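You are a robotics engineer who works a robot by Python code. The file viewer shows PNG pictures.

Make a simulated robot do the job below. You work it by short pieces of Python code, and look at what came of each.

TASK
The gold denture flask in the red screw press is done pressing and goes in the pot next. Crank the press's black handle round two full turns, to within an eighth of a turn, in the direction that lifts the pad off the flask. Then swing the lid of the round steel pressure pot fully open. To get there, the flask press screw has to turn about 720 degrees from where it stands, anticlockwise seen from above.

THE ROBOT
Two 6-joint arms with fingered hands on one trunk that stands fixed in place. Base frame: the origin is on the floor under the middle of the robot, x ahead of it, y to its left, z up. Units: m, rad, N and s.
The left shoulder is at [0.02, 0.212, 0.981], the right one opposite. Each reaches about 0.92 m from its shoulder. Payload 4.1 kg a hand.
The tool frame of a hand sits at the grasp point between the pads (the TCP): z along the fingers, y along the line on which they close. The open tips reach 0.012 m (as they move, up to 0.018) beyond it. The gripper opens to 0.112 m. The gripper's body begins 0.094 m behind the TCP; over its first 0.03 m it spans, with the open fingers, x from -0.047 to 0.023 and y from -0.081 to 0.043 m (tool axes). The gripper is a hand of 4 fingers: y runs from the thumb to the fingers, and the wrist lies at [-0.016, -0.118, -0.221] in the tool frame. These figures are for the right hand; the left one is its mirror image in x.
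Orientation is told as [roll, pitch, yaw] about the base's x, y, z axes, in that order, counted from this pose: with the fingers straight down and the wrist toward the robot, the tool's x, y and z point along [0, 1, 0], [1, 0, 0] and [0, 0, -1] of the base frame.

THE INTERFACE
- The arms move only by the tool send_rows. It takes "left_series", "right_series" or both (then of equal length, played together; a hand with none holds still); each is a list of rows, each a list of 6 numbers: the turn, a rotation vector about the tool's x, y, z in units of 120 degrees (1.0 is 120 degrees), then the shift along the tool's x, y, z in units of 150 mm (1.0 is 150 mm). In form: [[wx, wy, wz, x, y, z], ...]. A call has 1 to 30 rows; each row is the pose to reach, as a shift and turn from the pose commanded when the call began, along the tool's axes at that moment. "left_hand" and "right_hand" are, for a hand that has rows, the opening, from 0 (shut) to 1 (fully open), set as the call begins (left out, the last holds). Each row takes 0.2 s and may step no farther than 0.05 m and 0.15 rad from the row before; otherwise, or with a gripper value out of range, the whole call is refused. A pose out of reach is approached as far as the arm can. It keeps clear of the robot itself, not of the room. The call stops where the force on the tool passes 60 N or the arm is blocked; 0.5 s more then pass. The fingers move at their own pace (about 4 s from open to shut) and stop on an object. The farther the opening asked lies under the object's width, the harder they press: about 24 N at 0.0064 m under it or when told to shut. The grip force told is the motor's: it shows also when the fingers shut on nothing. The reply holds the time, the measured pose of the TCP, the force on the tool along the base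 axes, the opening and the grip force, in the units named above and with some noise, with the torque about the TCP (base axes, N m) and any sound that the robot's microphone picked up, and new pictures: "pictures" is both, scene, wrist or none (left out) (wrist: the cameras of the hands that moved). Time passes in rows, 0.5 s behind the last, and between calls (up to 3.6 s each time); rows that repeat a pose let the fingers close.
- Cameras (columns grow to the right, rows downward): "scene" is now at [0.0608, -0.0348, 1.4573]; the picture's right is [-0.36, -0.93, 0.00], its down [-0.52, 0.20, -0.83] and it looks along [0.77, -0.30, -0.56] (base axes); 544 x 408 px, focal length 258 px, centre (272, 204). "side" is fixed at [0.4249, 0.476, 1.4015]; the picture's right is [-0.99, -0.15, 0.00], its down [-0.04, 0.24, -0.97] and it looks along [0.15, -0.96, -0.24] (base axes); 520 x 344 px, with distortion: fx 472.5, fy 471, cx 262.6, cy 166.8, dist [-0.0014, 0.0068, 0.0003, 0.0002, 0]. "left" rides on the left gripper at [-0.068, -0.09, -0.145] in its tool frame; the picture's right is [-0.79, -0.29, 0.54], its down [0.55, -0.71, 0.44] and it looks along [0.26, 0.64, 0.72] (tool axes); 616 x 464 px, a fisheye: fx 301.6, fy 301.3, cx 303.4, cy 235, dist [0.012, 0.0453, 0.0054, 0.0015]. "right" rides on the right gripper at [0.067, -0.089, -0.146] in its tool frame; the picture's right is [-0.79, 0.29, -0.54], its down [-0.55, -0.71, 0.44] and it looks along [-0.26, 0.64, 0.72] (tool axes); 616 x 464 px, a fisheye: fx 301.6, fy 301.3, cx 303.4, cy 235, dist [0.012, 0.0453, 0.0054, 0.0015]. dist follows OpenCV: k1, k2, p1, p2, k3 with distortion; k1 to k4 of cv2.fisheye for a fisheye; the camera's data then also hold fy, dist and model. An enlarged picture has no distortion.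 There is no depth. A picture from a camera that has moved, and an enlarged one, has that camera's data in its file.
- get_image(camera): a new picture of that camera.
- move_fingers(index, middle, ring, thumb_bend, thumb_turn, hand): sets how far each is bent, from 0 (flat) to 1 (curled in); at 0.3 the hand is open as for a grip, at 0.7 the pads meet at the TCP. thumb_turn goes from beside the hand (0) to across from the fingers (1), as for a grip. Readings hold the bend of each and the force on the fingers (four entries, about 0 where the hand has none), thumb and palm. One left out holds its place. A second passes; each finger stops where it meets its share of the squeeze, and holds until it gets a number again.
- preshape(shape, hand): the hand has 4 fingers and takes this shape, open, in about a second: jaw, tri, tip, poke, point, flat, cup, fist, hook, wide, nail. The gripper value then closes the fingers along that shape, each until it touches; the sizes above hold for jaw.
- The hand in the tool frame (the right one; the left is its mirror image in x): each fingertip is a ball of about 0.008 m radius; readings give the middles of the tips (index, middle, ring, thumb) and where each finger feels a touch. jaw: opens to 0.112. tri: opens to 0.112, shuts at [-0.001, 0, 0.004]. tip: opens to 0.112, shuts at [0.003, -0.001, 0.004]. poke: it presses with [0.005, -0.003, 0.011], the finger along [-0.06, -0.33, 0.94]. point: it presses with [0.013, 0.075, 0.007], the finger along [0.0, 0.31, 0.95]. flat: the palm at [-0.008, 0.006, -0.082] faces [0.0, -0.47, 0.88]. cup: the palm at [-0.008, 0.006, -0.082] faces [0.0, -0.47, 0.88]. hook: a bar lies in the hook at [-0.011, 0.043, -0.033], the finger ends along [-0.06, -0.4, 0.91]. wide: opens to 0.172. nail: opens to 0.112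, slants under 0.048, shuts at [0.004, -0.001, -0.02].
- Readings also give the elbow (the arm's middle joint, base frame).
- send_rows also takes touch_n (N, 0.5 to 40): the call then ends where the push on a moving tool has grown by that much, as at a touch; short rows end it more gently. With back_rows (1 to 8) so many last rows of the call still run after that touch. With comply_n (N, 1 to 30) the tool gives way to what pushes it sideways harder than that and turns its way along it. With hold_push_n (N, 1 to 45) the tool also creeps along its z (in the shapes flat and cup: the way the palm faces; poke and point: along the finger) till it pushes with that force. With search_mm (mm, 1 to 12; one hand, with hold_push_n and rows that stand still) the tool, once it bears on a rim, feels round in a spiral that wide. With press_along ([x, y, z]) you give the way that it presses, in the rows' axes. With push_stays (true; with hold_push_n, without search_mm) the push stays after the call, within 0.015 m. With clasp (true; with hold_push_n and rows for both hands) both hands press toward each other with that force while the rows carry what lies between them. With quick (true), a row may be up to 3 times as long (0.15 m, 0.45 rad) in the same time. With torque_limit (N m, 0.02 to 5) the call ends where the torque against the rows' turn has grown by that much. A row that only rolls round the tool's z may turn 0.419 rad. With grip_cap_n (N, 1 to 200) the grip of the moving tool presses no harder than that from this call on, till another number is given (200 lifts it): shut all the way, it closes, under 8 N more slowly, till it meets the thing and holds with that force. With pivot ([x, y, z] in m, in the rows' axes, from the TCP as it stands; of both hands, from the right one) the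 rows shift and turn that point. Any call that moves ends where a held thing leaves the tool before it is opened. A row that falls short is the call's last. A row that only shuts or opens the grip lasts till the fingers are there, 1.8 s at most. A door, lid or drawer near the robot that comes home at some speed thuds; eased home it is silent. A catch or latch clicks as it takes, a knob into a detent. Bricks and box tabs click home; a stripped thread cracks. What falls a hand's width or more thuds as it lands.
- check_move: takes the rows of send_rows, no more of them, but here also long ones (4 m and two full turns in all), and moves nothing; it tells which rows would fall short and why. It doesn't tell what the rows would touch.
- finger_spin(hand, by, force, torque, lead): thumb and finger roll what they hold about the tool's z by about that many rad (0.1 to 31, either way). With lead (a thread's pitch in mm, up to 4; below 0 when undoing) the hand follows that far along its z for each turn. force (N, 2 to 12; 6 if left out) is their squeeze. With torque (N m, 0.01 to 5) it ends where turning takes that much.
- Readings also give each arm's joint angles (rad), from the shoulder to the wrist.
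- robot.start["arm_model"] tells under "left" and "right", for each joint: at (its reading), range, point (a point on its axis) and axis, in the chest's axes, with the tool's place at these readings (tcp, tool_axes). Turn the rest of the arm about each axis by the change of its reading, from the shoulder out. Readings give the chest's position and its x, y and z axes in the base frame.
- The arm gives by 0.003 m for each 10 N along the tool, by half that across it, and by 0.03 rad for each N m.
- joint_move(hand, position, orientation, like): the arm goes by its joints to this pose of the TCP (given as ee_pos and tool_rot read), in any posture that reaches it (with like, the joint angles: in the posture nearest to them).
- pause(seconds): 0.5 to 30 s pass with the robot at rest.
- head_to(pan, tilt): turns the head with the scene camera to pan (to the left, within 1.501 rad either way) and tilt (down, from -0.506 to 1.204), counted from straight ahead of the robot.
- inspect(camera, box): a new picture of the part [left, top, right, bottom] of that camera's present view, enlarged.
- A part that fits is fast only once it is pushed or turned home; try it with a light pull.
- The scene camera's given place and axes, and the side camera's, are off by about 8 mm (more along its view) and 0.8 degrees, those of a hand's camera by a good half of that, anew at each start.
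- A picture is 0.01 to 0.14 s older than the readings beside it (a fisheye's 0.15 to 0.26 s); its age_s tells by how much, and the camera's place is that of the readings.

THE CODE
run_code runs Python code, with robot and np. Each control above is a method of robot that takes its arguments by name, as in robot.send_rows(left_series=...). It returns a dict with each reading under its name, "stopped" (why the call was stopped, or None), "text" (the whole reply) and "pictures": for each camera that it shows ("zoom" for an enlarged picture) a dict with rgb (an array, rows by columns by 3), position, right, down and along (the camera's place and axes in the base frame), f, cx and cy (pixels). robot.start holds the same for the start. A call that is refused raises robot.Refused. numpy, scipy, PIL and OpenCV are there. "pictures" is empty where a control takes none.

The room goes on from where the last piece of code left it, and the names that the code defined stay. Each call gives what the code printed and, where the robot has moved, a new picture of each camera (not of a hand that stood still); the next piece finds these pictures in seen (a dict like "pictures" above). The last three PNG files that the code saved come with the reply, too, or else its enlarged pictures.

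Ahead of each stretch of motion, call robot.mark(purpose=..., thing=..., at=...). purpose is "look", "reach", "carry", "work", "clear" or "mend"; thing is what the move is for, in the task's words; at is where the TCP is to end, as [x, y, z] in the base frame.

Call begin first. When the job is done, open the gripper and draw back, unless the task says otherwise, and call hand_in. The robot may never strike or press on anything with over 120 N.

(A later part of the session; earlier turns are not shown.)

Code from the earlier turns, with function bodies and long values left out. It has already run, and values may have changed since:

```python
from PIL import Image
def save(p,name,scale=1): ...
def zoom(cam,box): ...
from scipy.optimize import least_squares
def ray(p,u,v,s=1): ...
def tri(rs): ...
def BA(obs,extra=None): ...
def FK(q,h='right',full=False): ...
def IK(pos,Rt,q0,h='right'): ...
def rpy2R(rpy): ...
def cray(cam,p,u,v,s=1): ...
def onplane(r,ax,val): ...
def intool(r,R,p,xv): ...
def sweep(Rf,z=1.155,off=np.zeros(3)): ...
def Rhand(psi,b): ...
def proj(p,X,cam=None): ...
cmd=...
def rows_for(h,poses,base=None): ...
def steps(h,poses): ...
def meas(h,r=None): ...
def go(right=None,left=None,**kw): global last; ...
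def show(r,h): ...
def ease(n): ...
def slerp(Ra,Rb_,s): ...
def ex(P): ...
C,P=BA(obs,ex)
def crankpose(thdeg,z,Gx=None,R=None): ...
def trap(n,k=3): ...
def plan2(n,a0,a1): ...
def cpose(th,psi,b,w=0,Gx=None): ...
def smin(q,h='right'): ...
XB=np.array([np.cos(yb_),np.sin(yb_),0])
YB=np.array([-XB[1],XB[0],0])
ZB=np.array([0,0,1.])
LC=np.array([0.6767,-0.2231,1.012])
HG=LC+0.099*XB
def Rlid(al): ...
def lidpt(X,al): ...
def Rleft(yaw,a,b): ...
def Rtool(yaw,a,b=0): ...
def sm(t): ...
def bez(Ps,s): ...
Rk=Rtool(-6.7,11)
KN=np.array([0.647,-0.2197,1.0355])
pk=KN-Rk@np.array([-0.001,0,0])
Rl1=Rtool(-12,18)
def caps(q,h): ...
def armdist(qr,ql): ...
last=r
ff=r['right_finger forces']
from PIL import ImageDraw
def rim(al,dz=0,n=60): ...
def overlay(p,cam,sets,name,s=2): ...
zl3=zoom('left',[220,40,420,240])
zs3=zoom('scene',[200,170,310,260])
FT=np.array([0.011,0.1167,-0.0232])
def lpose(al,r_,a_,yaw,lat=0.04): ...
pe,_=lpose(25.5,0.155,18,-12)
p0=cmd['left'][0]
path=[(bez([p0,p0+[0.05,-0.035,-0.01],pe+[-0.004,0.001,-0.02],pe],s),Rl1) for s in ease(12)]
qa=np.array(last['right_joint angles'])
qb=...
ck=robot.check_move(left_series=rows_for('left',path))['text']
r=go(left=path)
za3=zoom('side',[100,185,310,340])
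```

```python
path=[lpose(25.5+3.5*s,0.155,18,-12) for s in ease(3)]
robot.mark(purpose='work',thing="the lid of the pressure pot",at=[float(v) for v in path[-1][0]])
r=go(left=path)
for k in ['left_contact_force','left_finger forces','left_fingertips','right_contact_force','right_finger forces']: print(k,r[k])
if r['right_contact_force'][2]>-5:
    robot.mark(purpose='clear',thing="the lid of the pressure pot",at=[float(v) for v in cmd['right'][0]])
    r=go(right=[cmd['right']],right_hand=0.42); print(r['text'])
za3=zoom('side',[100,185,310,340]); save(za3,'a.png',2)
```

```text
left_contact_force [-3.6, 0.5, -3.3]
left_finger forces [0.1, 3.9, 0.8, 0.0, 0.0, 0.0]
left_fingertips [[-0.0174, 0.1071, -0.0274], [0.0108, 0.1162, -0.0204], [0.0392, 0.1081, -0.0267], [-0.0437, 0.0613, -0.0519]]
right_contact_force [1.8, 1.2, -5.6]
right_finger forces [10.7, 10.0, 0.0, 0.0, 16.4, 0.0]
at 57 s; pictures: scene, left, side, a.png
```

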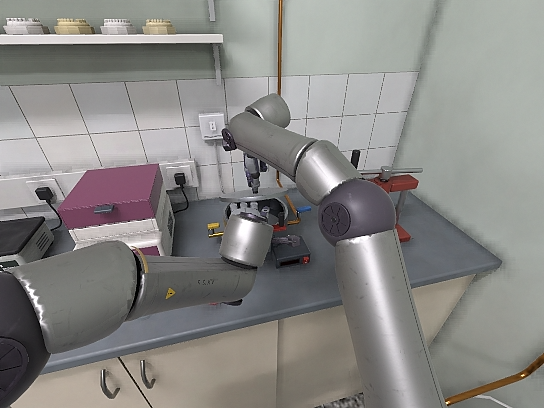

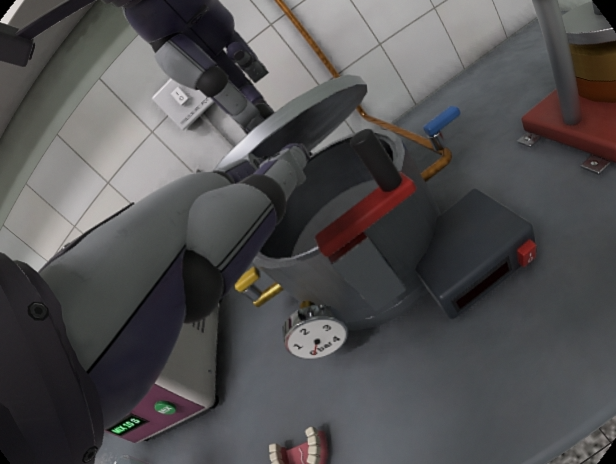

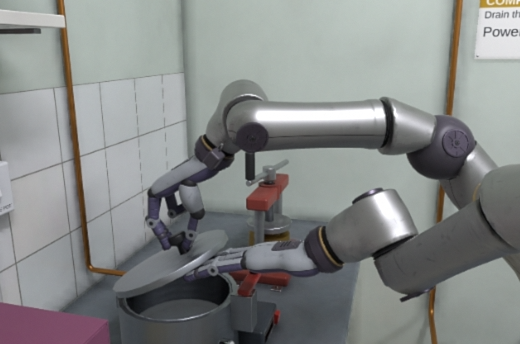

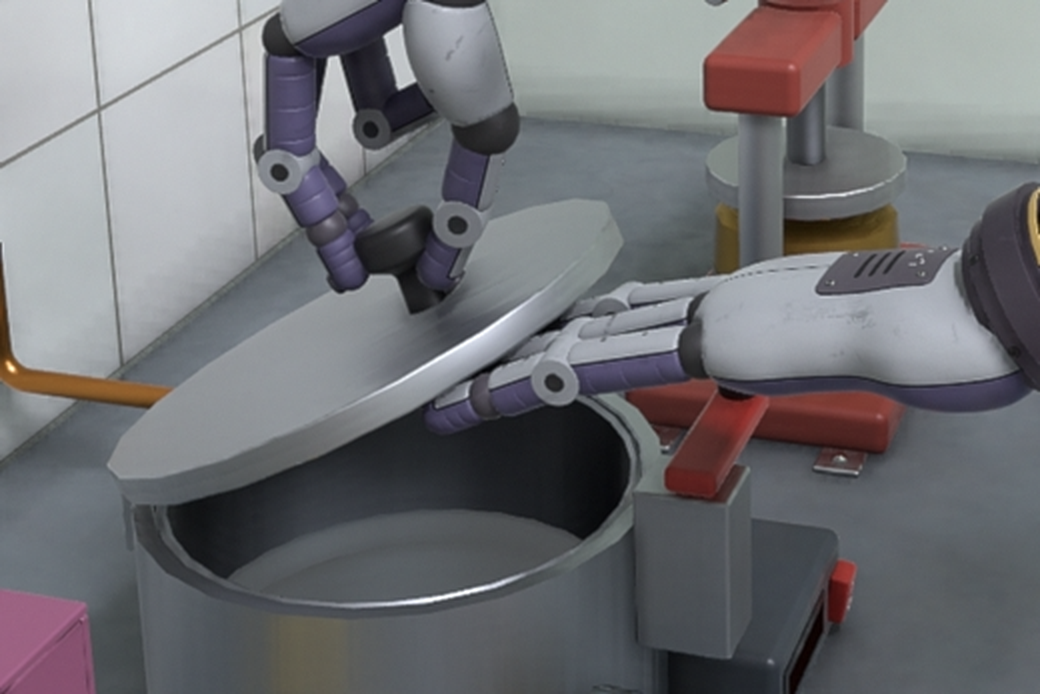

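```python
robot.mark(purpose='clear',thing="the lid of the pressure pot",at=[float(v) for v in cmd['right'][0]])
r=go(right=[cmd['right']],right_hand=0.45); print(r['text'])
za3=zoom('side',[100,185,310,340]); overlay(za3,'side',[(rim(24.5),'red')],'a.png')
n=30; p0,Ra=cmd['right']; prest=np.array([0.45,-0.42,1.21]); Rrest=Rtool(-25,10)
pathR=[];pathL=[];als=[]
for i in range(n):
    s=sm((i+1)/16)
    pathR.append((bez([p0,p0+[0.005,0,0.085],[0.60,-0.30,1.22],prest],s),slerp(Ra,Rrest,sm((i+1)/12))))
    s=0 if i<8 else trap(22,4)[i-8]; al=29+(94-29)*s; als.append(al)
    pathL.append(lpose(al,0.155-0.015*s,18+10*sm(s/0.85),-12-2*s))
qa=np.array(last['right_joint angles']);qb=np.array(last['left_joint angles'])
tipsR=np.array(last['right_fingertips'])
def liddist(W,al):
    L=(W-HG)@Rlid(al)+HG-LC; return np.hypot(np.clip(np.hypot(L[:,0],L[:,1])-0.103,0,9),L[:,2]).min()
for al,(p,R),(pl_,Rl_) in zip(als,pathR,pathL):
    qa,e=IK(p,R,qa); qb,el=IK(pl_,Rl_,qb,'left'); W=p+tipsR@R.T
    print(round(al),p.round(3),round(e,3),round(smin(qa),3),'lid',liddist(W,al-3).round(3),'knob',np.linalg.norm(W-lidpt(KN,al-4),axis=1).min().round(3),'| L',qb.round(2),round(el,3),round(smin(qb,'left'),3),armdist(qa,qb))
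print(steps('right',pathR),steps('left',pathL))
print(robot.check_move(right_series=rows_for('right',pathR),left_series=rows_for('left',pathL))['text'])
```

```text
time_s: 59.4
left_ee_pos: [0.5342, -0.1657, 1.0066]
left_tool_rot: [0.0, -0.308, -0.208]
left_contact_force: [-7.0, 0.6, -8.2]
left_mean force: [-5.51, 0.57, -7.37]
left_torque: [-0.07, 0.02, 0.01]
left_gripper_width: 0.0
left_grip_force: 0.0
left_shape: flat
left_bend: [0.0, 0.02, 0.0, 0.7, 0.0]
left_finger forces: [0.1, 11.0, 0.0, 0.0, 0.0, 0.0]
left_fingertips: [[-0.0174, 0.1071, -0.0274], [0.0108, 0.1162, -0.0204], [0.0388, 0.1089, -0.0278], [-0.0437, 0.0613, -0.0519]]
left_touch: [-, [0.0119, 0.0961, -0.0527], -, -]
left_joint angles: [-0.81, 0.71, 0.0, 1.852, -1.745, 0.663, 1.969]
left_elbow: [0.2072, 0.1164, 1.2929]
right_ee_pos: [0.6753, -0.2226, 1.0946]
right_tool_rot: [0.002, 0.011, -0.124]
right_contact_force: [8.0, -0.9, 8.4]
right_mean force: [4.02, 0.21, 3.61]
right_torque: [0.13, 0.22, -0.03]
right_gripper_width: 0.0561
right_grip_force: 0.2
right_shape: tri
right_bend: [0.52, 0.52, 0.94, 0.5, 1.0]
right_finger forces: [0.0, 0.1, 0.1, 0.1, 11.5, 0.1]
right_fingertips: [[0.0094, 0.0334, 0.0037], [-0.0116, 0.0337, 0.0048], [-0.0263, -0.022, -0.046], [0.0001, -0.0348, 0.0023]]
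right_touch: [-, -, -, [0.0061, -0.0384, 0.0108]]
right_joint angles: [-0.283, 0.675, 0.0, 0.963, -0.616, 1.025, 0.489]
right_elbow: [0.2722, -0.2343, 1.254]
right joints allow a turn about the tool's z of: [0.524, -0.524]
chest position: [-0.0009, 0.0001, 0.9796]
chest axes: [[1.0, 0.0001, 0.0], [-0.0001, 1.0, 0.0], [0.0, 0.0, 1.0]]
head pan, tilt: [-0.367, 0.593]
stops so far: 1, the hardest at 67 N
29 [ 0.673 -0.222  1.092] 0.0 0.047 lid 0.009 knob 0.033 | L [-0.81  0.71  0.    1.84 -1.73  0.66  1.95] 0.0 0.055 (np.float64(0.001), 'thumb', 'fing')
29 [ 0.673 -0.222  1.1  ] 0.0 0.046 lid 0.016 knob 0.035 | L [-0.81  0.71  0.    1.84 -1.73  0.66  1.95] 0.0 0.055 (np.float64(0.005), 'thumb', 'fing')
29 [ 0.672 -0.224  1.112] 0.0 0.046 lid 0.026 knob 0.04 | L [-0.81  0.71  0.    1.84 -1.73  0.66  1.95] 0.0 0.055 (np.float64(0.012), 'thumb', 'fing')
29 [ 0.669 -0.227  1.126] 0.0 0.045 lid 0.037 knob 0.049 | L [-0.81  0.71  0.    1.84 -1.73  0.66  1.95] 0.0 0.055 (np.float64(0.023), 'thumb', 'fing')
29 [ 0.663 -0.234  1.142] 0.0 0.046 lid 0.048 knob 0.06 | L [-0.81  0.71  0.    1.84 -1.73  0.66  1.95] 0.0 0.055 (np.float64(0.037), 'thumb', 'fing')
29 [ 0.653 -0.244  1.158] 0.0 0.049 lid 0.058 knob 0.074 | L [-0.81  0.71  0.    1.84 -1.73  0.66  1.95] 0.0 0.055 (np.float64(0.053), 'thumb', 'fing')
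29 [ 0.638 -0.258  1.172] 0.0 0.052 lid 0.069 knob 0.092 | L [-0.81  0.71  0.    1.84 -1.73  0.66  1.95] 0.0 0.055 (np.float64(0.071), 'thumb', 'fing')
29 [ 0.619 -0.276  1.185] 0.0 0.057 lid 0.083 knob 0.114 | L [-0.81  0.71  0.    1.84 -1.73  0.66  1.95] 0.0 0.055 (np.float64(0.088), 'thumb', 'thumb')
30 [ 0.596 -0.297  1.196] 0.0 0.062 lid 0.101 knob 0.139 | L [-0.81  0.71  0.    1.83 -1.72  0.66  1.94] 0.0 0.054 (np.float64(0.101), 'thumb', 'thumb')
31 [ 0.57  -0.32   1.203] 0.0 0.066 lid 0.118 knob 0.168 | L [-0.81  0.71  0.    1.82 -1.71  0.66  1.92] 0.0 0.054 (np.float64(0.114), 'wr', 'wr')
33 [ 0.543 -0.344  1.208] 0.0 0.069 lid 0.134 knob 0.198 | L [-0.81  0.71  0.    1.8  -1.69  0.66  1.9 ] 0.0 0.054 (np.float64(0.12), 'wr', 'wr')
36 [ 0.515 -0.367  1.211] 0.0 0.071 lid 0.155 knob 0.229 | L [-0.81  0.71  0.    1.78 -1.68  0.66  1.87] 0.0 0.053 (np.float64(0.132), 'wr', 'wr')
40 [ 0.49  -0.388  1.211] 0.0 0.072 lid 0.179 knob 0.259 | L [-0.81  0.71  0.    1.76 -1.67  0.65  1.84] 0.0 0.052 (np.float64(0.143), 'cam', 'wr')
43 [ 0.469 -0.405  1.211] 0.0 0.072 lid 0.202 knob 0.285 | L [-0.8   0.72  0.    1.73 -1.66  0.65  1.83] 0.0 0.052 (np.float64(0.151), 'cam', 'wr')
47 [ 0.455 -0.416  1.21 ] 0.0 0.072 lid 0.22 knob 0.304 | L [-0.8   0.72  0.    1.71 -1.67  0.64  1.82] 0.0 0.051 (np.float64(0.157), 'cam', 'cam')
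51 [ 0.45 -0.42  1.21] 0.0 0.072 lid 0.228 knob 0.313 | L [-0.79  0.73  0.    1.68 -1.68  0.64  1.81] 0.0 0.051 (np.float64(0.157), 'cam', 'cam')
54 [ 0.45 -0.42  1.21] 0.0 0.072 lid 0.232 knob 0.316 | L [-0.78  0.74  0.    1.66 -1.7   0.63  1.81] 0.0 0.05 (np.float64(0.157), 'cam', 'cam')
58 [ 0.45 -0.42  1.21] 0.0 0.072 lid 0.237 knob 0.32 | L [-0.77  0.75  0.    1.64 -1.72  0.63  1.81] 0.0 0.05 (np.float64(0.157), 'cam', 'cam')
62 [ 0.45 -0.42  1.21] 0.0 0.072 lid 0.242 knob 0.325 | L [-0.76  0.77  0.    1.61 -1.74  0.62  1.82] 0.0 0.049 (np.float64(0.158), 'cam', 'cam')
65 [ 0.45 -0.42  1.21] 0.0 0.072 lid 0.248 knob 0.33 | L [-0.75  0.78  0.    1.58 -1.76  0.61  1.82] 0.0 0.049 (np.float64(0.16), 'cam', 'cam')
69 [ 0.45 -0.42  1.21] 0.0 0.072 lid 0.255 knob 0.335 | L [-0.74  0.8   0.    1.55 -1.78  0.6   1.82] 0.0 0.048 (np.float64(0.161), 'thumb', 'cam')
72 [ 0.45 -0.42  1.21] 0.0 0.072 lid 0.262 knob 0.34 | L [-0.73  0.81  0.    1.52 -1.79  0.6   1.81] 0.0 0.047 (np.float64(0.162), 'thumb', 'cam')
76 [ 0.45 -0.42  1.21] 0.0 0.072 lid 0.269 knob 0.346 | L [-0.72  0.83  0.    1.49 -1.79  0.59  1.8 ] 0.0 0.046 (np.float64(0.163), 'thumb', 'cam')
80 [ 0.45 -0.42  1.21] 0.0 0.072 lid 0.277 knob 0.352 | L [-0.71  0.85  0.    1.45 -1.78  0.58  1.77] 0.0 0.045 (np.float64(0.164), 'thumb', 'cam')
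83 [ 0.45 -0.42  1.21] 0.0 0.072 lid 0.285 knob 0.358 | L [-0.7   0.87  0.    1.41 -1.76  0.56  1.74] 0.0 0.043 (np.float64(0.166), 'thumb', 'cam')
87 [ 0.45 -0.42  1.21] 0.0 0.072 lid 0.293 knob 0.365 | L [-0.7   0.89  0.    1.36 -1.73  0.55  1.7 ] 0.0 0.041 (np.float64(0.168), 'thumb', 'cam')
90 [ 0.45 -0.42  1.21] 0.0 0.072 lid 0.3 knob 0.37 | L [-0.69  0.91  0.    1.32 -1.7   0.55  1.66] 0.0 0.04 (np.float64(0.169), 'fing', 'cam')
92 [ 0.45 -0.42  1.21] 0.0 0.072 lid 0.305 knob 0.374 | L [-0.69  0.92  0.    1.29 -1.67  0.54  1.63] 0.0 0.038 (np.float64(0.169), 'fing', 'cam')
93 [ 0.45 -0.42  1.21] 0.0 0.072 lid 0.308 knob 0.376 | L [-0.69  0.93  0.    1.27 -1.66  0.54  1.61] 0.0 0.038 (np.float64(0.169), 'fing', 'cam')
94 [ 0.45 -0.42  1.21] 0.0 0.072 lid 0.31 knob 0.378 | L [-0.69  0.94  0.    1.26 -1.65  0.54  1.6 ] 0.0 0.037 (np.float64(0.169), 'fing', 'cam')
(np.float64(0.037), 0.046) (np.float64(0.0098), 0.017)
every row is in reach
left fingertips at the last pose, as now bent (base frame): [[0.759, -0.217, 1.147], [0.777, -0.192, 1.144], [0.774, -0.163, 1.148], [0.703, -0.231, 1.147]]
right fingertips at the last pose, as now bent (base frame): [[0.484, -0.424, 1.212], [0.476, -0.442, 1.212], [0.412, -0.43, 1.252], [0.42, -0.404, 1.202]]
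at 59 s; pictures: scene, right, side, a.png
```

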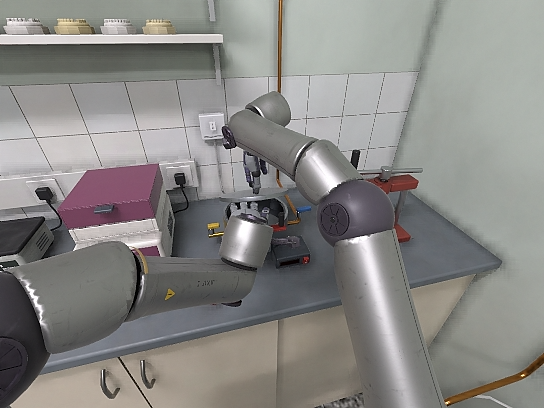

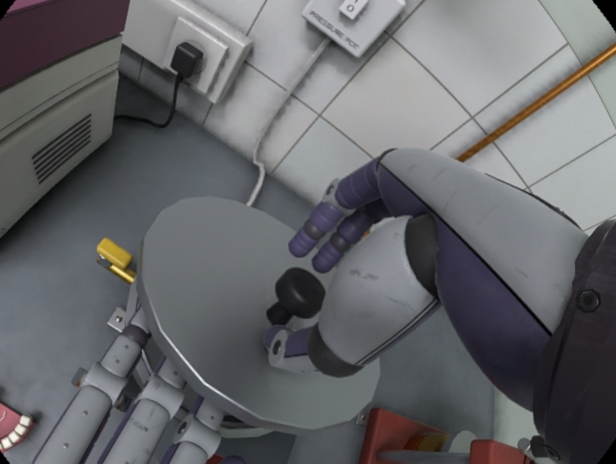

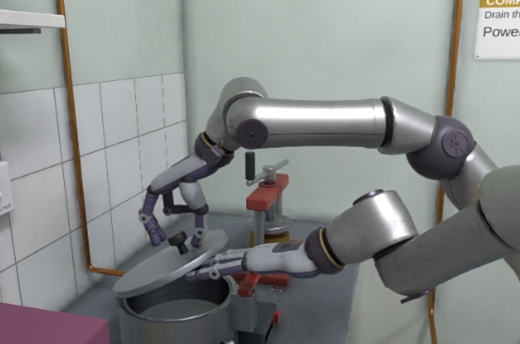

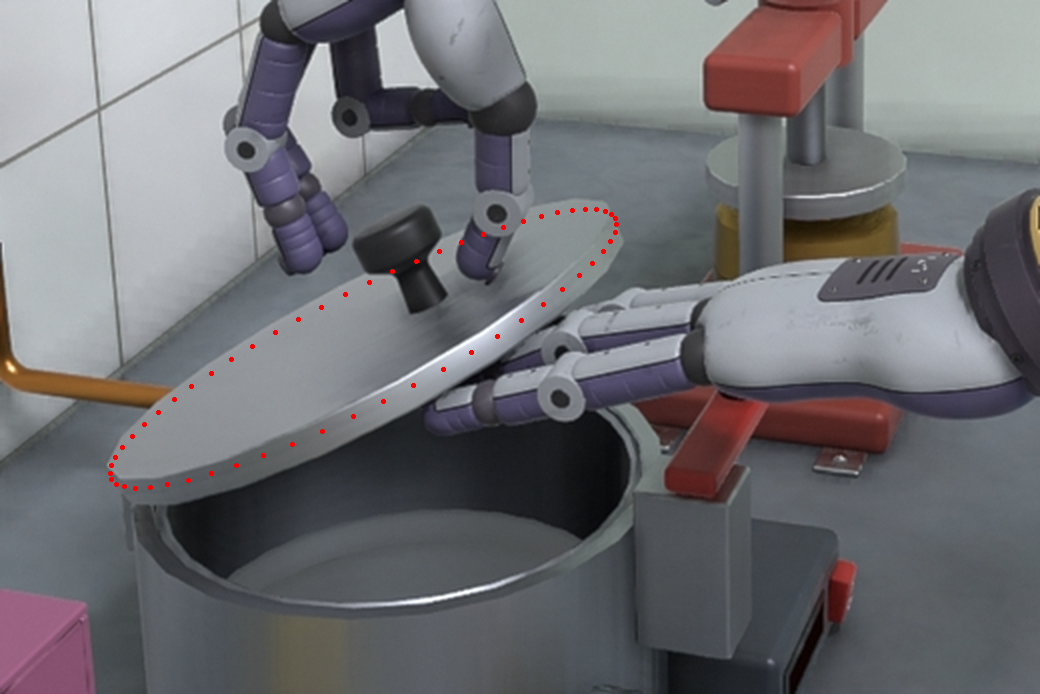

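```python
robot.mark(purpose='work',thing="the lid of the pressure pot",at=[float(v) for v in pathL[-1][0]])
r=go(right=pathR,left=pathL); print(r['text'])
za3=zoom('side',[40,140,320,340]); overlay(za3,'side',[(rim(93),'red')],'a.png')
```

```text
time_s: 66.5
left_ee_pos: [0.6855, -0.1808, 1.0712]
left_tool_rot: [0.003, -0.488, -0.239]
left_contact_force: [-0.1, -0.4, -0.5]
left_torque: [-0.03, -0.05, 0.01]
left_gripper_width: 0.0
left_grip_force: 0.0
left_shape: flat
left_bend: [0.0, 0.01, 0.0, 0.7, 0.0]
left_finger forces: [0.0, 1.1, 0.1, 0.0, 0.0, 0.1]
left_fingertips: [[-0.0174, 0.1071, -0.0274], [0.011, 0.117, -0.0222], [0.0388, 0.1089, -0.0278], [-0.0437, 0.0613, -0.0519]]
left_touch: [-, [0.0164, 0.1256, -0.0214], -, -]
left_joint angles: [-0.684, 0.937, 0.0, 1.271, -1.665, 0.543, 1.616]
left_elbow: [0.2688, 0.0882, 1.2315]
right_ee_pos: [0.4501, -0.4177, 1.2107]
right_tool_rot: [-0.002, -0.173, -0.444]
right_contact_force: [1.0, 0.2, -0.1]
right_torque: [-0.02, -0.03, -0.01]
right_gripper_width: 0.0516
right_grip_force: 0.1
right_shape: tri
right_bend: [0.52, 0.52, 0.94, 0.51, 1.0]
right_finger forces: [0.1, 0.0, 0.1, 0.1, 0.0, 0.0]
right_fingertips: [[0.0094, 0.0334, 0.0037], [-0.0116, 0.0337, 0.0048], [-0.0267, -0.0213, -0.0453], [-0.0001, -0.0342, 0.0026]]
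right_joint angles: [-0.148, -0.103, 0.0, 1.686, -0.867, 0.949, 0.749]
right_elbow: [0.0156, -0.341, 1.3321]
left joints allow a turn about the tool's z of: [0.349, -0.698]
right joints allow a turn about the tool's z of: [1.571, -1.571]
chest position: [-0.0009, 0.0001, 0.9796]
chest axes: [[1.0, 0.0, 0.0], [0.0, 1.0, 0.0], [0.0, 0.0, 1.0]]
head pan, tilt: [-0.367, 0.593]
stops so far: 1, the hardest at 67 N
at 67 s; pictures: scene, right, left, side, a.png
```

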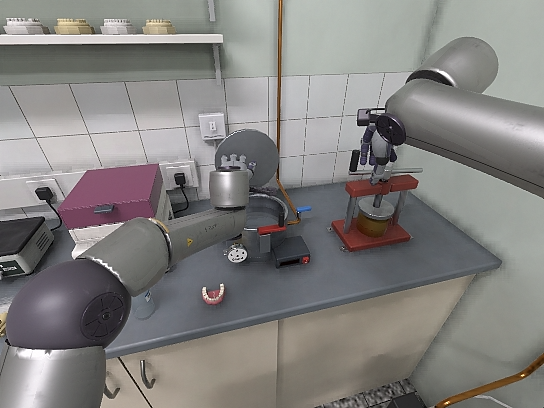

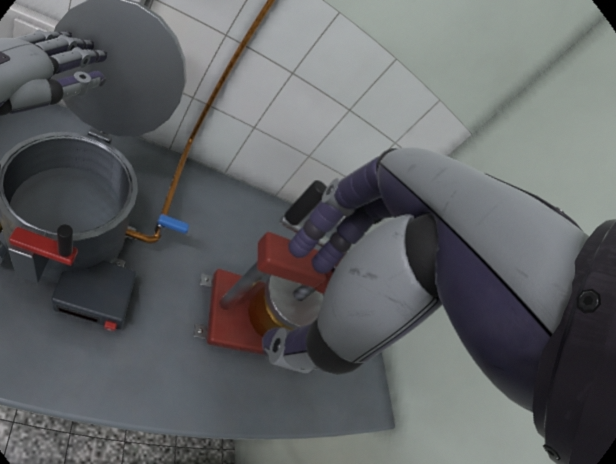

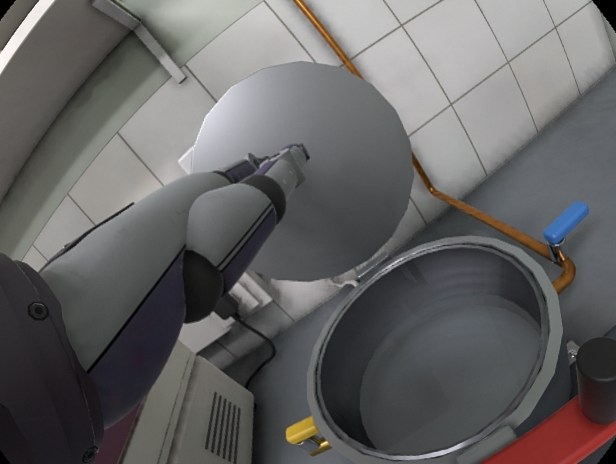

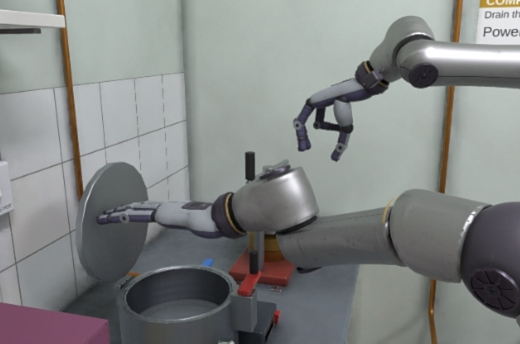

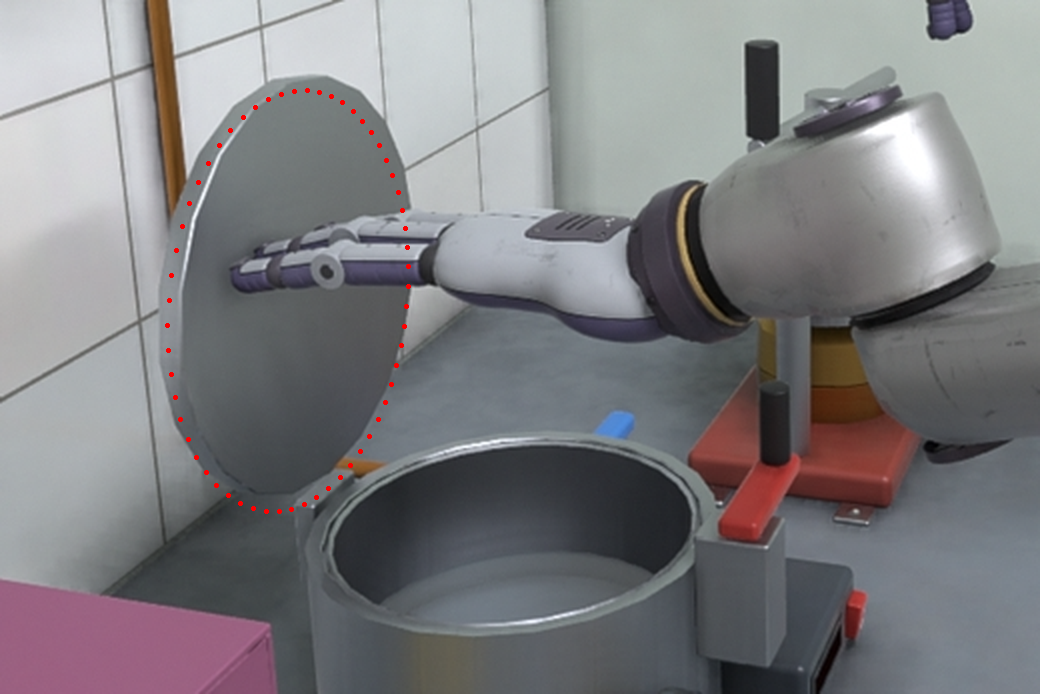

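```python
n=12
path=[lpose(94+(116-94)*s,0.14-0.012*s,28+2*s,-14-5*s) for s in np.arange(1,n+1)/n]
qb=np.array(last['left_joint angles'])
for p,R in path:
    qb,e=IK(p,R,qb,'left'); c=caps(qb,'left'); print(qb.round(2),round(e,3),round(smin(qb,'left'),3),c['fore'][1].round(3))
ck=robot.check_move(left_series=rows_for('left',path))['text']; print(ck); assert ck.startswith('every row')
robot.mark(purpose='work',thing="the lid of the pressure pot",at=[float(v) for v in path[-1][0]])
r=go(left=path,touch_n=4); show(r,'left')
za4=zoom('side',[30,140,310,340]); save(za4,'a.png',2)
```

```text
[-0.68  0.95  0.    1.25 -1.65  0.52  1.59] 0.0 0.036 [ 0.465 -0.107  1.154]
[-0.67  0.95  0.    1.23 -1.65  0.51  1.58] 0.0 0.035 [ 0.469 -0.106  1.152]
[-0.66  0.96  0.    1.22 -1.65  0.5   1.57] 0.0 0.034 [ 0.474 -0.104  1.15 ]
[-0.66  0.97  0.    1.2  -1.65  0.48  1.56] 0.0 0.033 [ 0.479 -0.103  1.147]
[-0.65  0.98  0.    1.19 -1.65  0.47  1.56] 0.0 0.032 [ 0.483 -0.102  1.145]
[-0.64  0.99  0.    1.17 -1.66  0.46  1.55] 0.0 0.031 [ 0.488 -0.101  1.142]
[-0.63  1.    0.    1.16 -1.66  0.44  1.54] 0.0 0.03 [ 0.492 -0.099  1.14 ]
[-0.63  1.01  0.    1.14 -1.66  0.43  1.53] 0.0 0.029 [ 0.497 -0.098  1.137]
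[-0.62  1.02  0.    1.13 -1.66  0.42  1.53] 0.0 0.028 [ 0.501 -0.096  1.134]
[-0.61  1.03  0.    1.11 -1.66  0.4   1.52] 0.0 0.027 [ 0.506 -0.095  1.131]
[-0.6   1.04  0.    1.1  -1.66  0.39  1.51] 0.0 0.026 [ 0.51  -0.093  1.128]
[-0.6   1.05  0.    1.08 -1.67  0.38  1.51] 0.0 0.025 [ 0.514 -0.092  1.125]
every row is in reach
left fingertips at the last pose, as now bent (base frame): [[0.804, -0.221, 1.127], [0.824, -0.198, 1.127], [0.824, -0.168, 1.128], [0.747, -0.23, 1.125]]
time_s: 68.6
left_ee_pos: [0.7099, -0.1822, 1.0624]
left_tool_rot: [-0.002, -0.522, -0.283]
left_contact_force: [-1.9, 1.1, 0.4]
left_torque: [-0.11, -0.18, 0.03]
left_gripper_width: 0.0
left_grip_force: 0.0
left_shape: flat
left_bend: [0.0, 0.0, 0.0, 0.7, 0.0]
left_finger forces: [0.0, 2.5, 0.0, 0.1, 0.0, 0.0]
left_fingertips: [[-0.0174, 0.1071, -0.0274], [0.0101, 0.1178, -0.0222], [0.0388, 0.1089, -0.0278], [-0.0437, 0.0613, -0.0519]]
left_touch: [-, [0.0168, 0.1275, -0.0222], -, -]
left_joint angles: [-0.632, 0.983, 0.0, 1.208, -1.752, 0.457, 1.646]
left_elbow: [0.2834, 0.0892, 1.2145]
left joints allow a turn about the tool's z of: [0.349, -0.698]
stops so far: 1, the hardest at 67 N
stopped in row 8 (left hand): the force on the tool changed by as much as was asked; the commanded pose now lies on the row's line, as far along as the tool got
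at 69 s; pictures: scene, left, side, a.png
```

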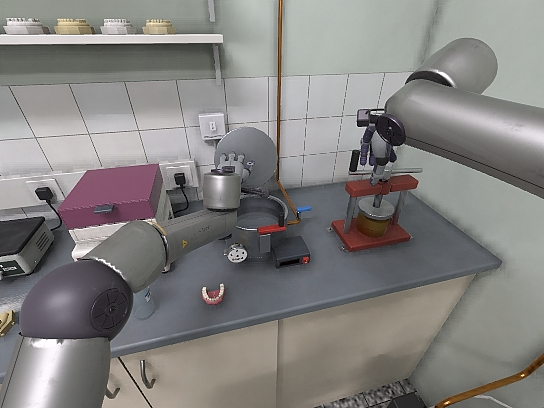

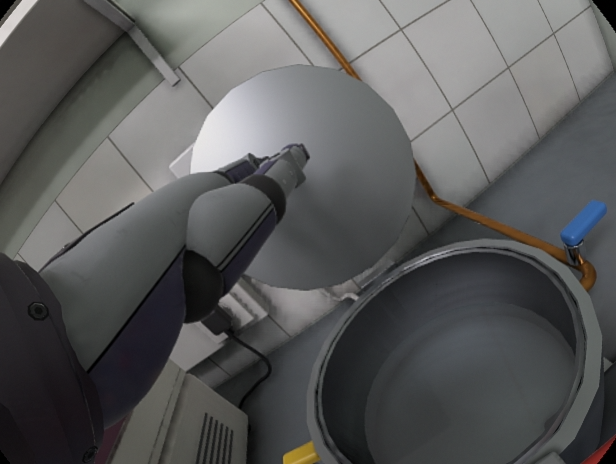

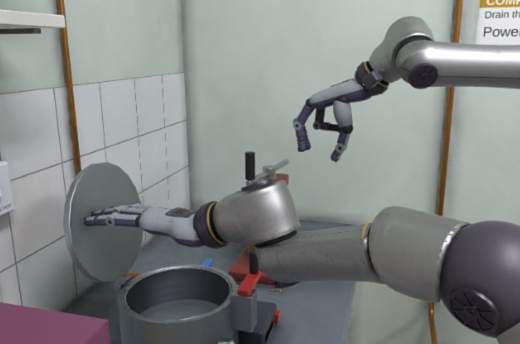

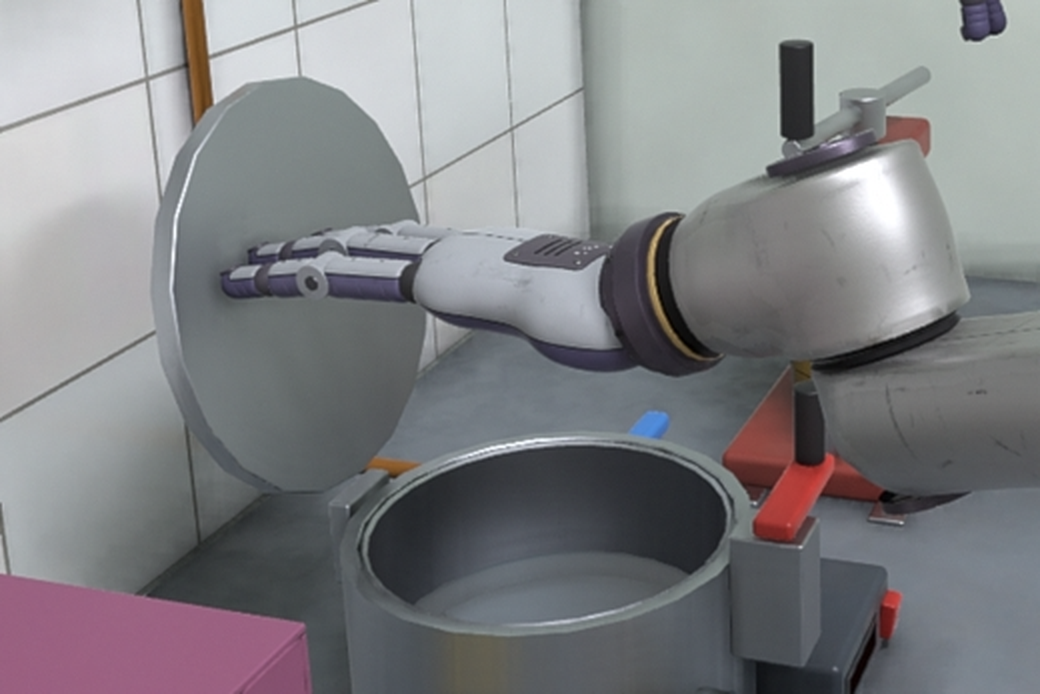

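```python
r=robot.pause(seconds=1.0); last=r
for k in ['left_ee_pos','left_mean force','left_finger forces']: print(k,r[k])
def fitlid(rays):
    def f(x):
        al,hx,hz=x; H=LC+hx*XB+hz*ZB; R=Rlid(al); c=H+R@(LC-0.01*ZB-H); nn=R@ZB
        return [np.linalg.norm(o+d*np.dot(c-o,nn)/np.dot(d,nn)-c)-0.1025 for o,d in rays]
    rr=least_squares(f,[105,0.105,-0.005],x_scale=[10,.01,.01]); return rr.x,np.abs(rr.fun).max()
rays=[cray('side',za4,u,v,2) for u,v in [(303,78),(340,92),(380,127),(400,167),(425,330),(415,385),(395,435),(360,474),(315,491),(270,482),(232,452),(197,402),(176,340),(171,275),(178,205),(192,152),(222,108),(262,83)]]
rays+=[cray('left',seen['left'],u,v) for u,v in [(302,64),(340,70),(374,88),(398,115),(412,148),(416,182),(408,214),(393,245),(368,271),(335,286),(297,290),(258,282),(192,152),(203,119),(227,92),(262,72)]]
print(fitlid(rays))
za5=zoom('side',[30,140,310,340]); save(za5,'a.png',2)
```

```text
left_ee_pos [0.7102, -0.1816, 1.0618]
left_mean force [-2.05, 0.69, -0.09]
left_finger forces [0.0, 2.5, 0.0, 0.0, 0.0, 0.0]
(array([100.6004,   0.1073,  -0.0049]), np.float64(0.003024529552686478))
at 70 s; pictures: scene, side, a.png
```

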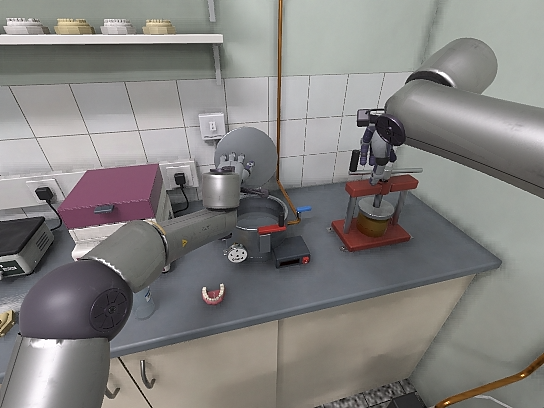

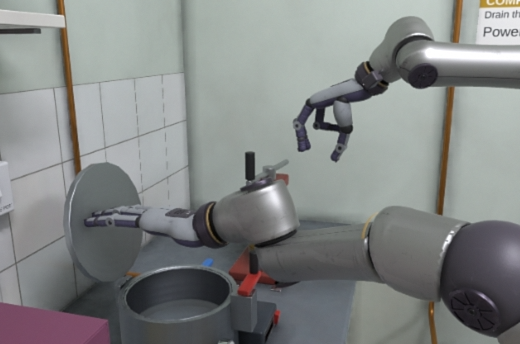

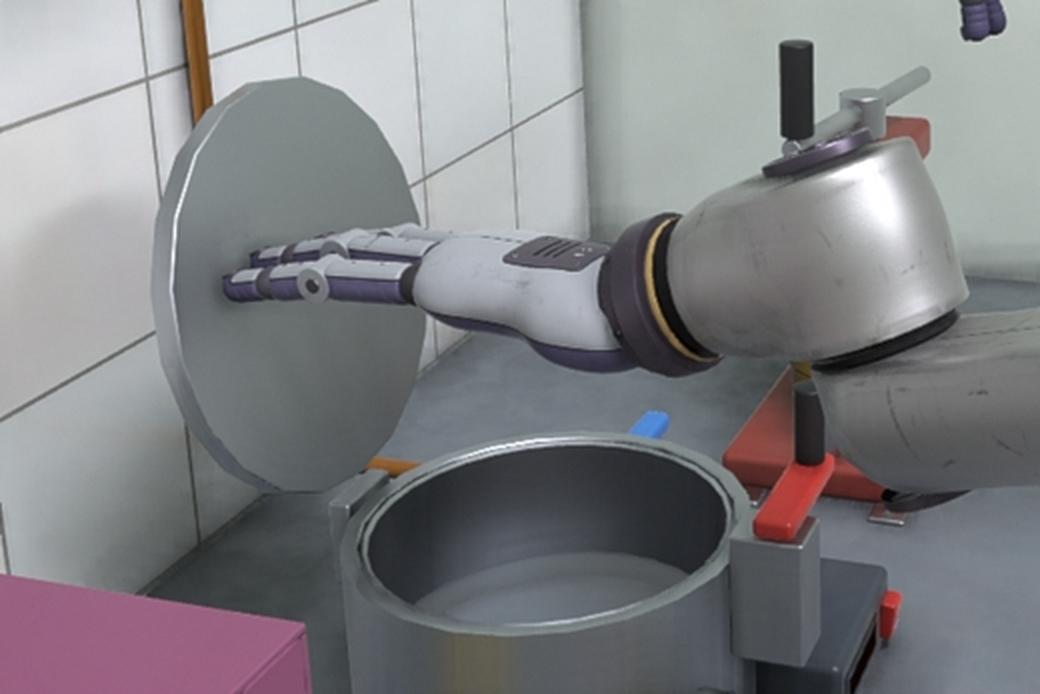

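```python
cmd['left']=meas('left'); p0,Ra=cmd['left']; nrm=Rlid(102)@ZB
path=[(p0+nrm*0.003*(i+1),Ra) for i in range(9)]
robot.mark(purpose='work',thing="the lid of the pressure pot",at=[float(v) for v in path[-1][0]])
r=go(left=path,touch_n=9); show(r,'left'); print('went',np.dot(meas('left')[0]-p0,nrm))
za5=zoom('side',[30,140,310,340]); save(za5,'a.png',2)
```

```text
time_s: 70.5
left_ee_pos: [0.7101, -0.1821, 1.0621]
left_tool_rot: [-0.001, -0.526, -0.289]
left_contact_force: [-3.5, -0.1, -0.2]
left_torque: [-0.11, -0.25, -0.02]
left_gripper_width: 0.0
left_grip_force: 0.3
left_shape: flat
left_bend: [0.0, 0.0, 0.0, 0.7, 0.0]
left_finger forces: [0.2, 3.6, 0.0, 0.1, 0.0, 0.0]
left_fingertips: [[-0.0174, 0.1071, -0.0274], [0.0111, 0.1193, -0.0242], [0.0388, 0.1089, -0.0278], [-0.0437, 0.0613, -0.0519]]
left_touch: [-, [0.0143, 0.1282, -0.0243], -, -]
left_joint angles: [-0.63, 0.984, 0.0, 1.208, -1.761, 0.454, 1.649]
left_elbow: [0.2871, 0.0868, 1.2128]
left joints allow a turn about the tool's z of: [0.349, -0.698]
stops so far: 1, the hardest at 67 N
stopped in row 2 (left hand): the force on the tool changed by as much as was asked; the commanded pose now lies on the row's line, as far along as the tool got
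went -0.00010245965525716994
at 71 s; pictures: scene, side, a.png
```

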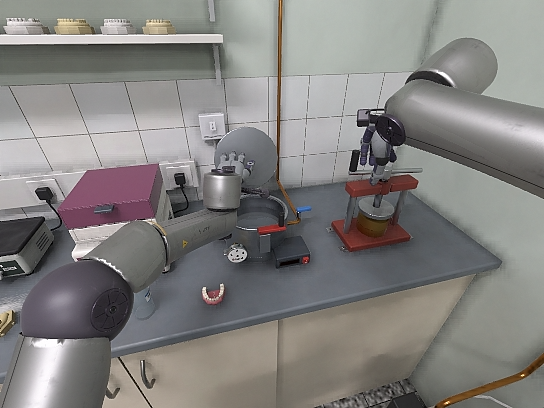

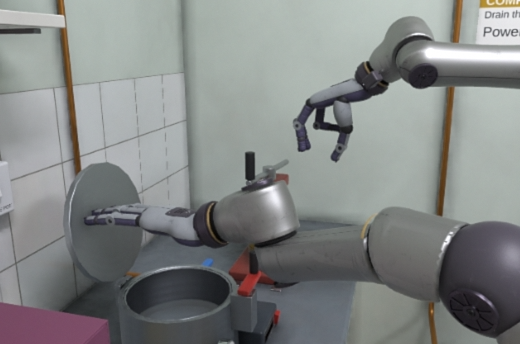

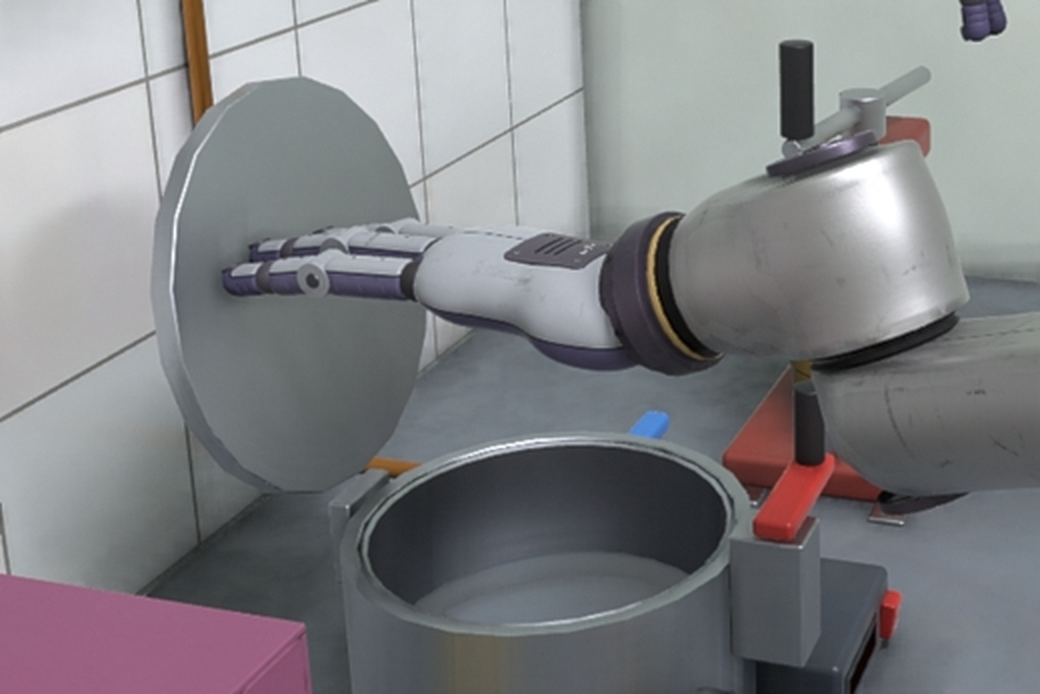

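```python
p0,Ra=cmd['left']; pe=np.array([0.38,-0.02,1.17]); Re=Rtool(-20,12); n=16
pathL=[(bez([p0,p0+[-0.14,0.03,0.04],pe],s),slerp(Ra,Re,s)) for s in ease(n)]
p1_,Rb_=cmd['right']; pathR=[(p1_+s*np.array([-0.12,0,0.03]),Rb_) for s in ease(n)]
qa=np.array(last['right_joint angles']);qb=np.array(last['left_joint angles']);o=[]
for (p,R),(pl_,Rl_) in zip(pathR,pathL):
    qa,e=IK(p,R,qa); qb,el=IK(pl_,Rl_,qb,'left'); o.append([armdist(qa,qb)[0],smin(qb,'left'),e+el])
o=np.array(o);print(o.min(0),o.max(0))
ck=robot.check_move(right_series=rows_for('right',pathR),left_series=rows_for('left',pathL))['text']; assert ck.startswith('every row') and o[:,0].min()>0.04,ck
robot.mark(purpose='clear',thing="the lid of the pressure pot",at=[float(v) for v in pe])
r=go(right=pathR,left=pathL,right_hand=1.0); print(r['stopped'],r['left_ee_pos'],r['right_ee_pos'],r['right_gripper_width'],r['text'].split('\n')[-2:])
za6=zoom('side',[30,140,310,340]); save(za6,'a.png',2)
zb6=zoom('scene',[335,140,430,212]); save(zb6,'b.png',2)
zc6=zoom('scene',[195,170,325,280]); save(zc6,'c.png',1.5)
```

```text
[0.173  0.0327 0.    ] [0.22   0.0711 0.    ]
None [0.3816, -0.0185, 1.178] [0.3318, -0.4173, 1.2398] 0.105 ['head pan, tilt: [-0.367, 0.593]', 'stops so far: 1, the hardest at 67 N']
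at 77 s; pictures: scene, right, left, side, a.png, b.png, c.png
```

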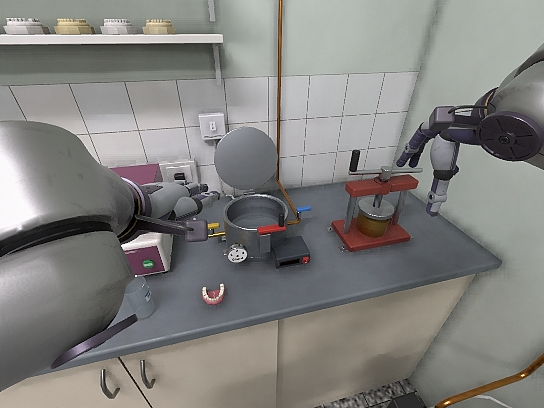

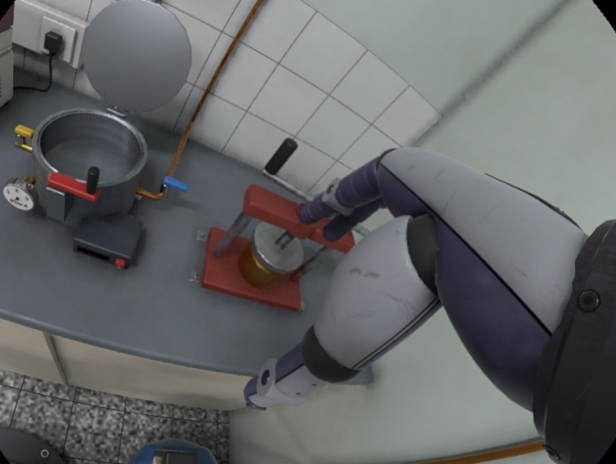

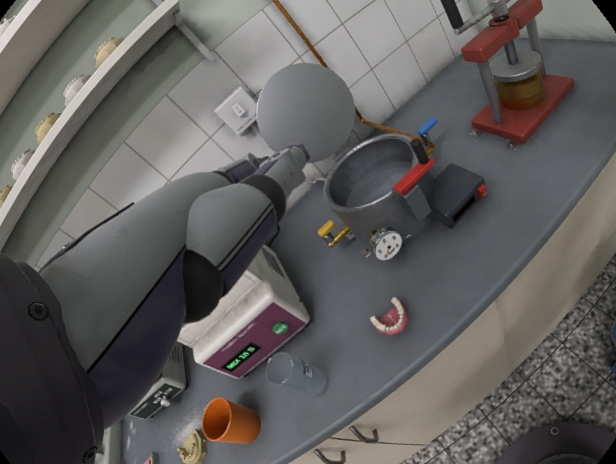

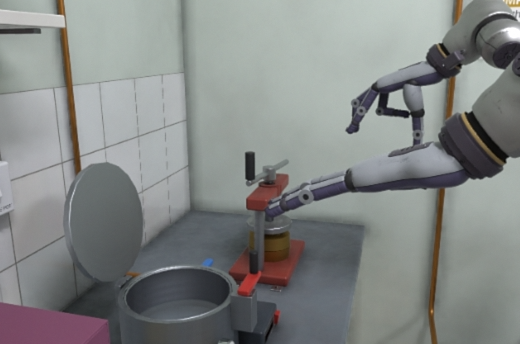

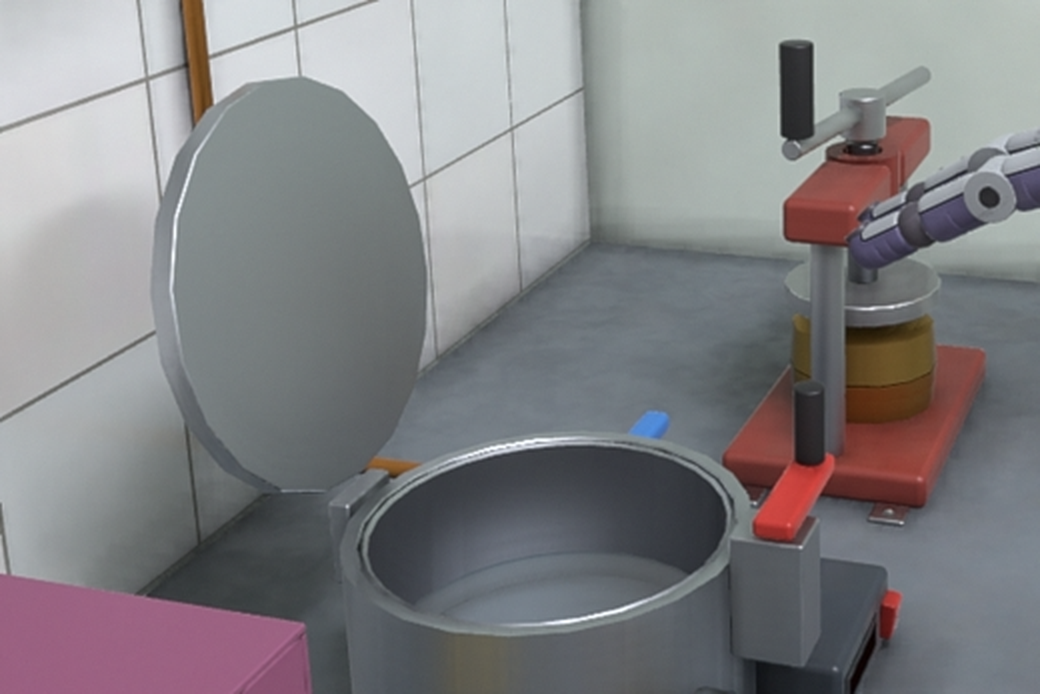

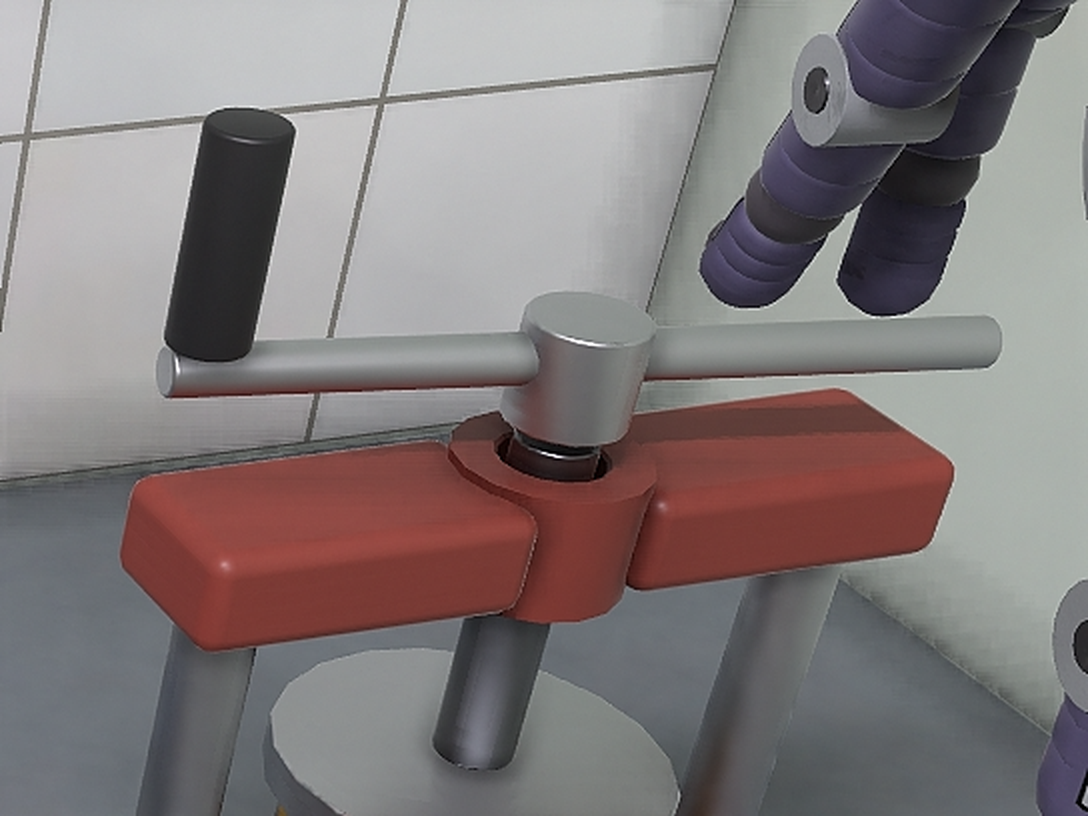

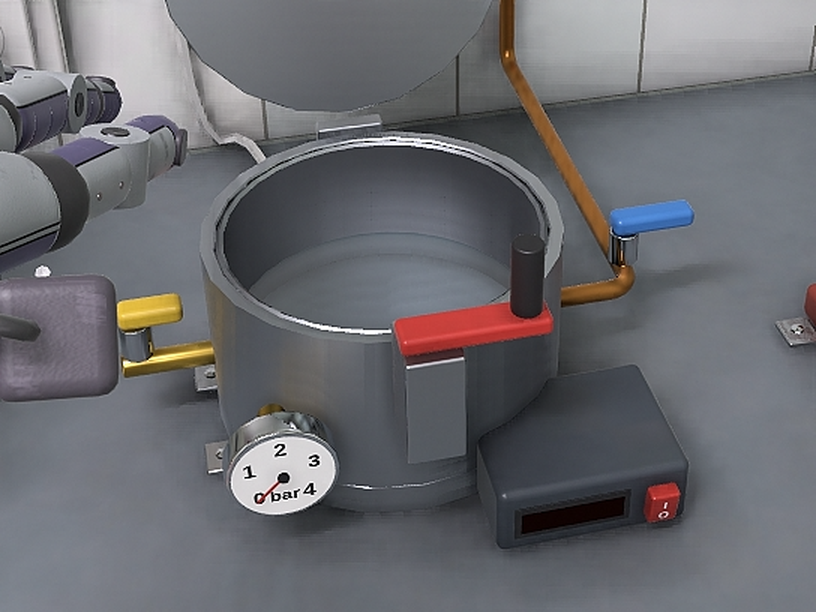

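Request:
hand_in()

```text
Handed in.
```

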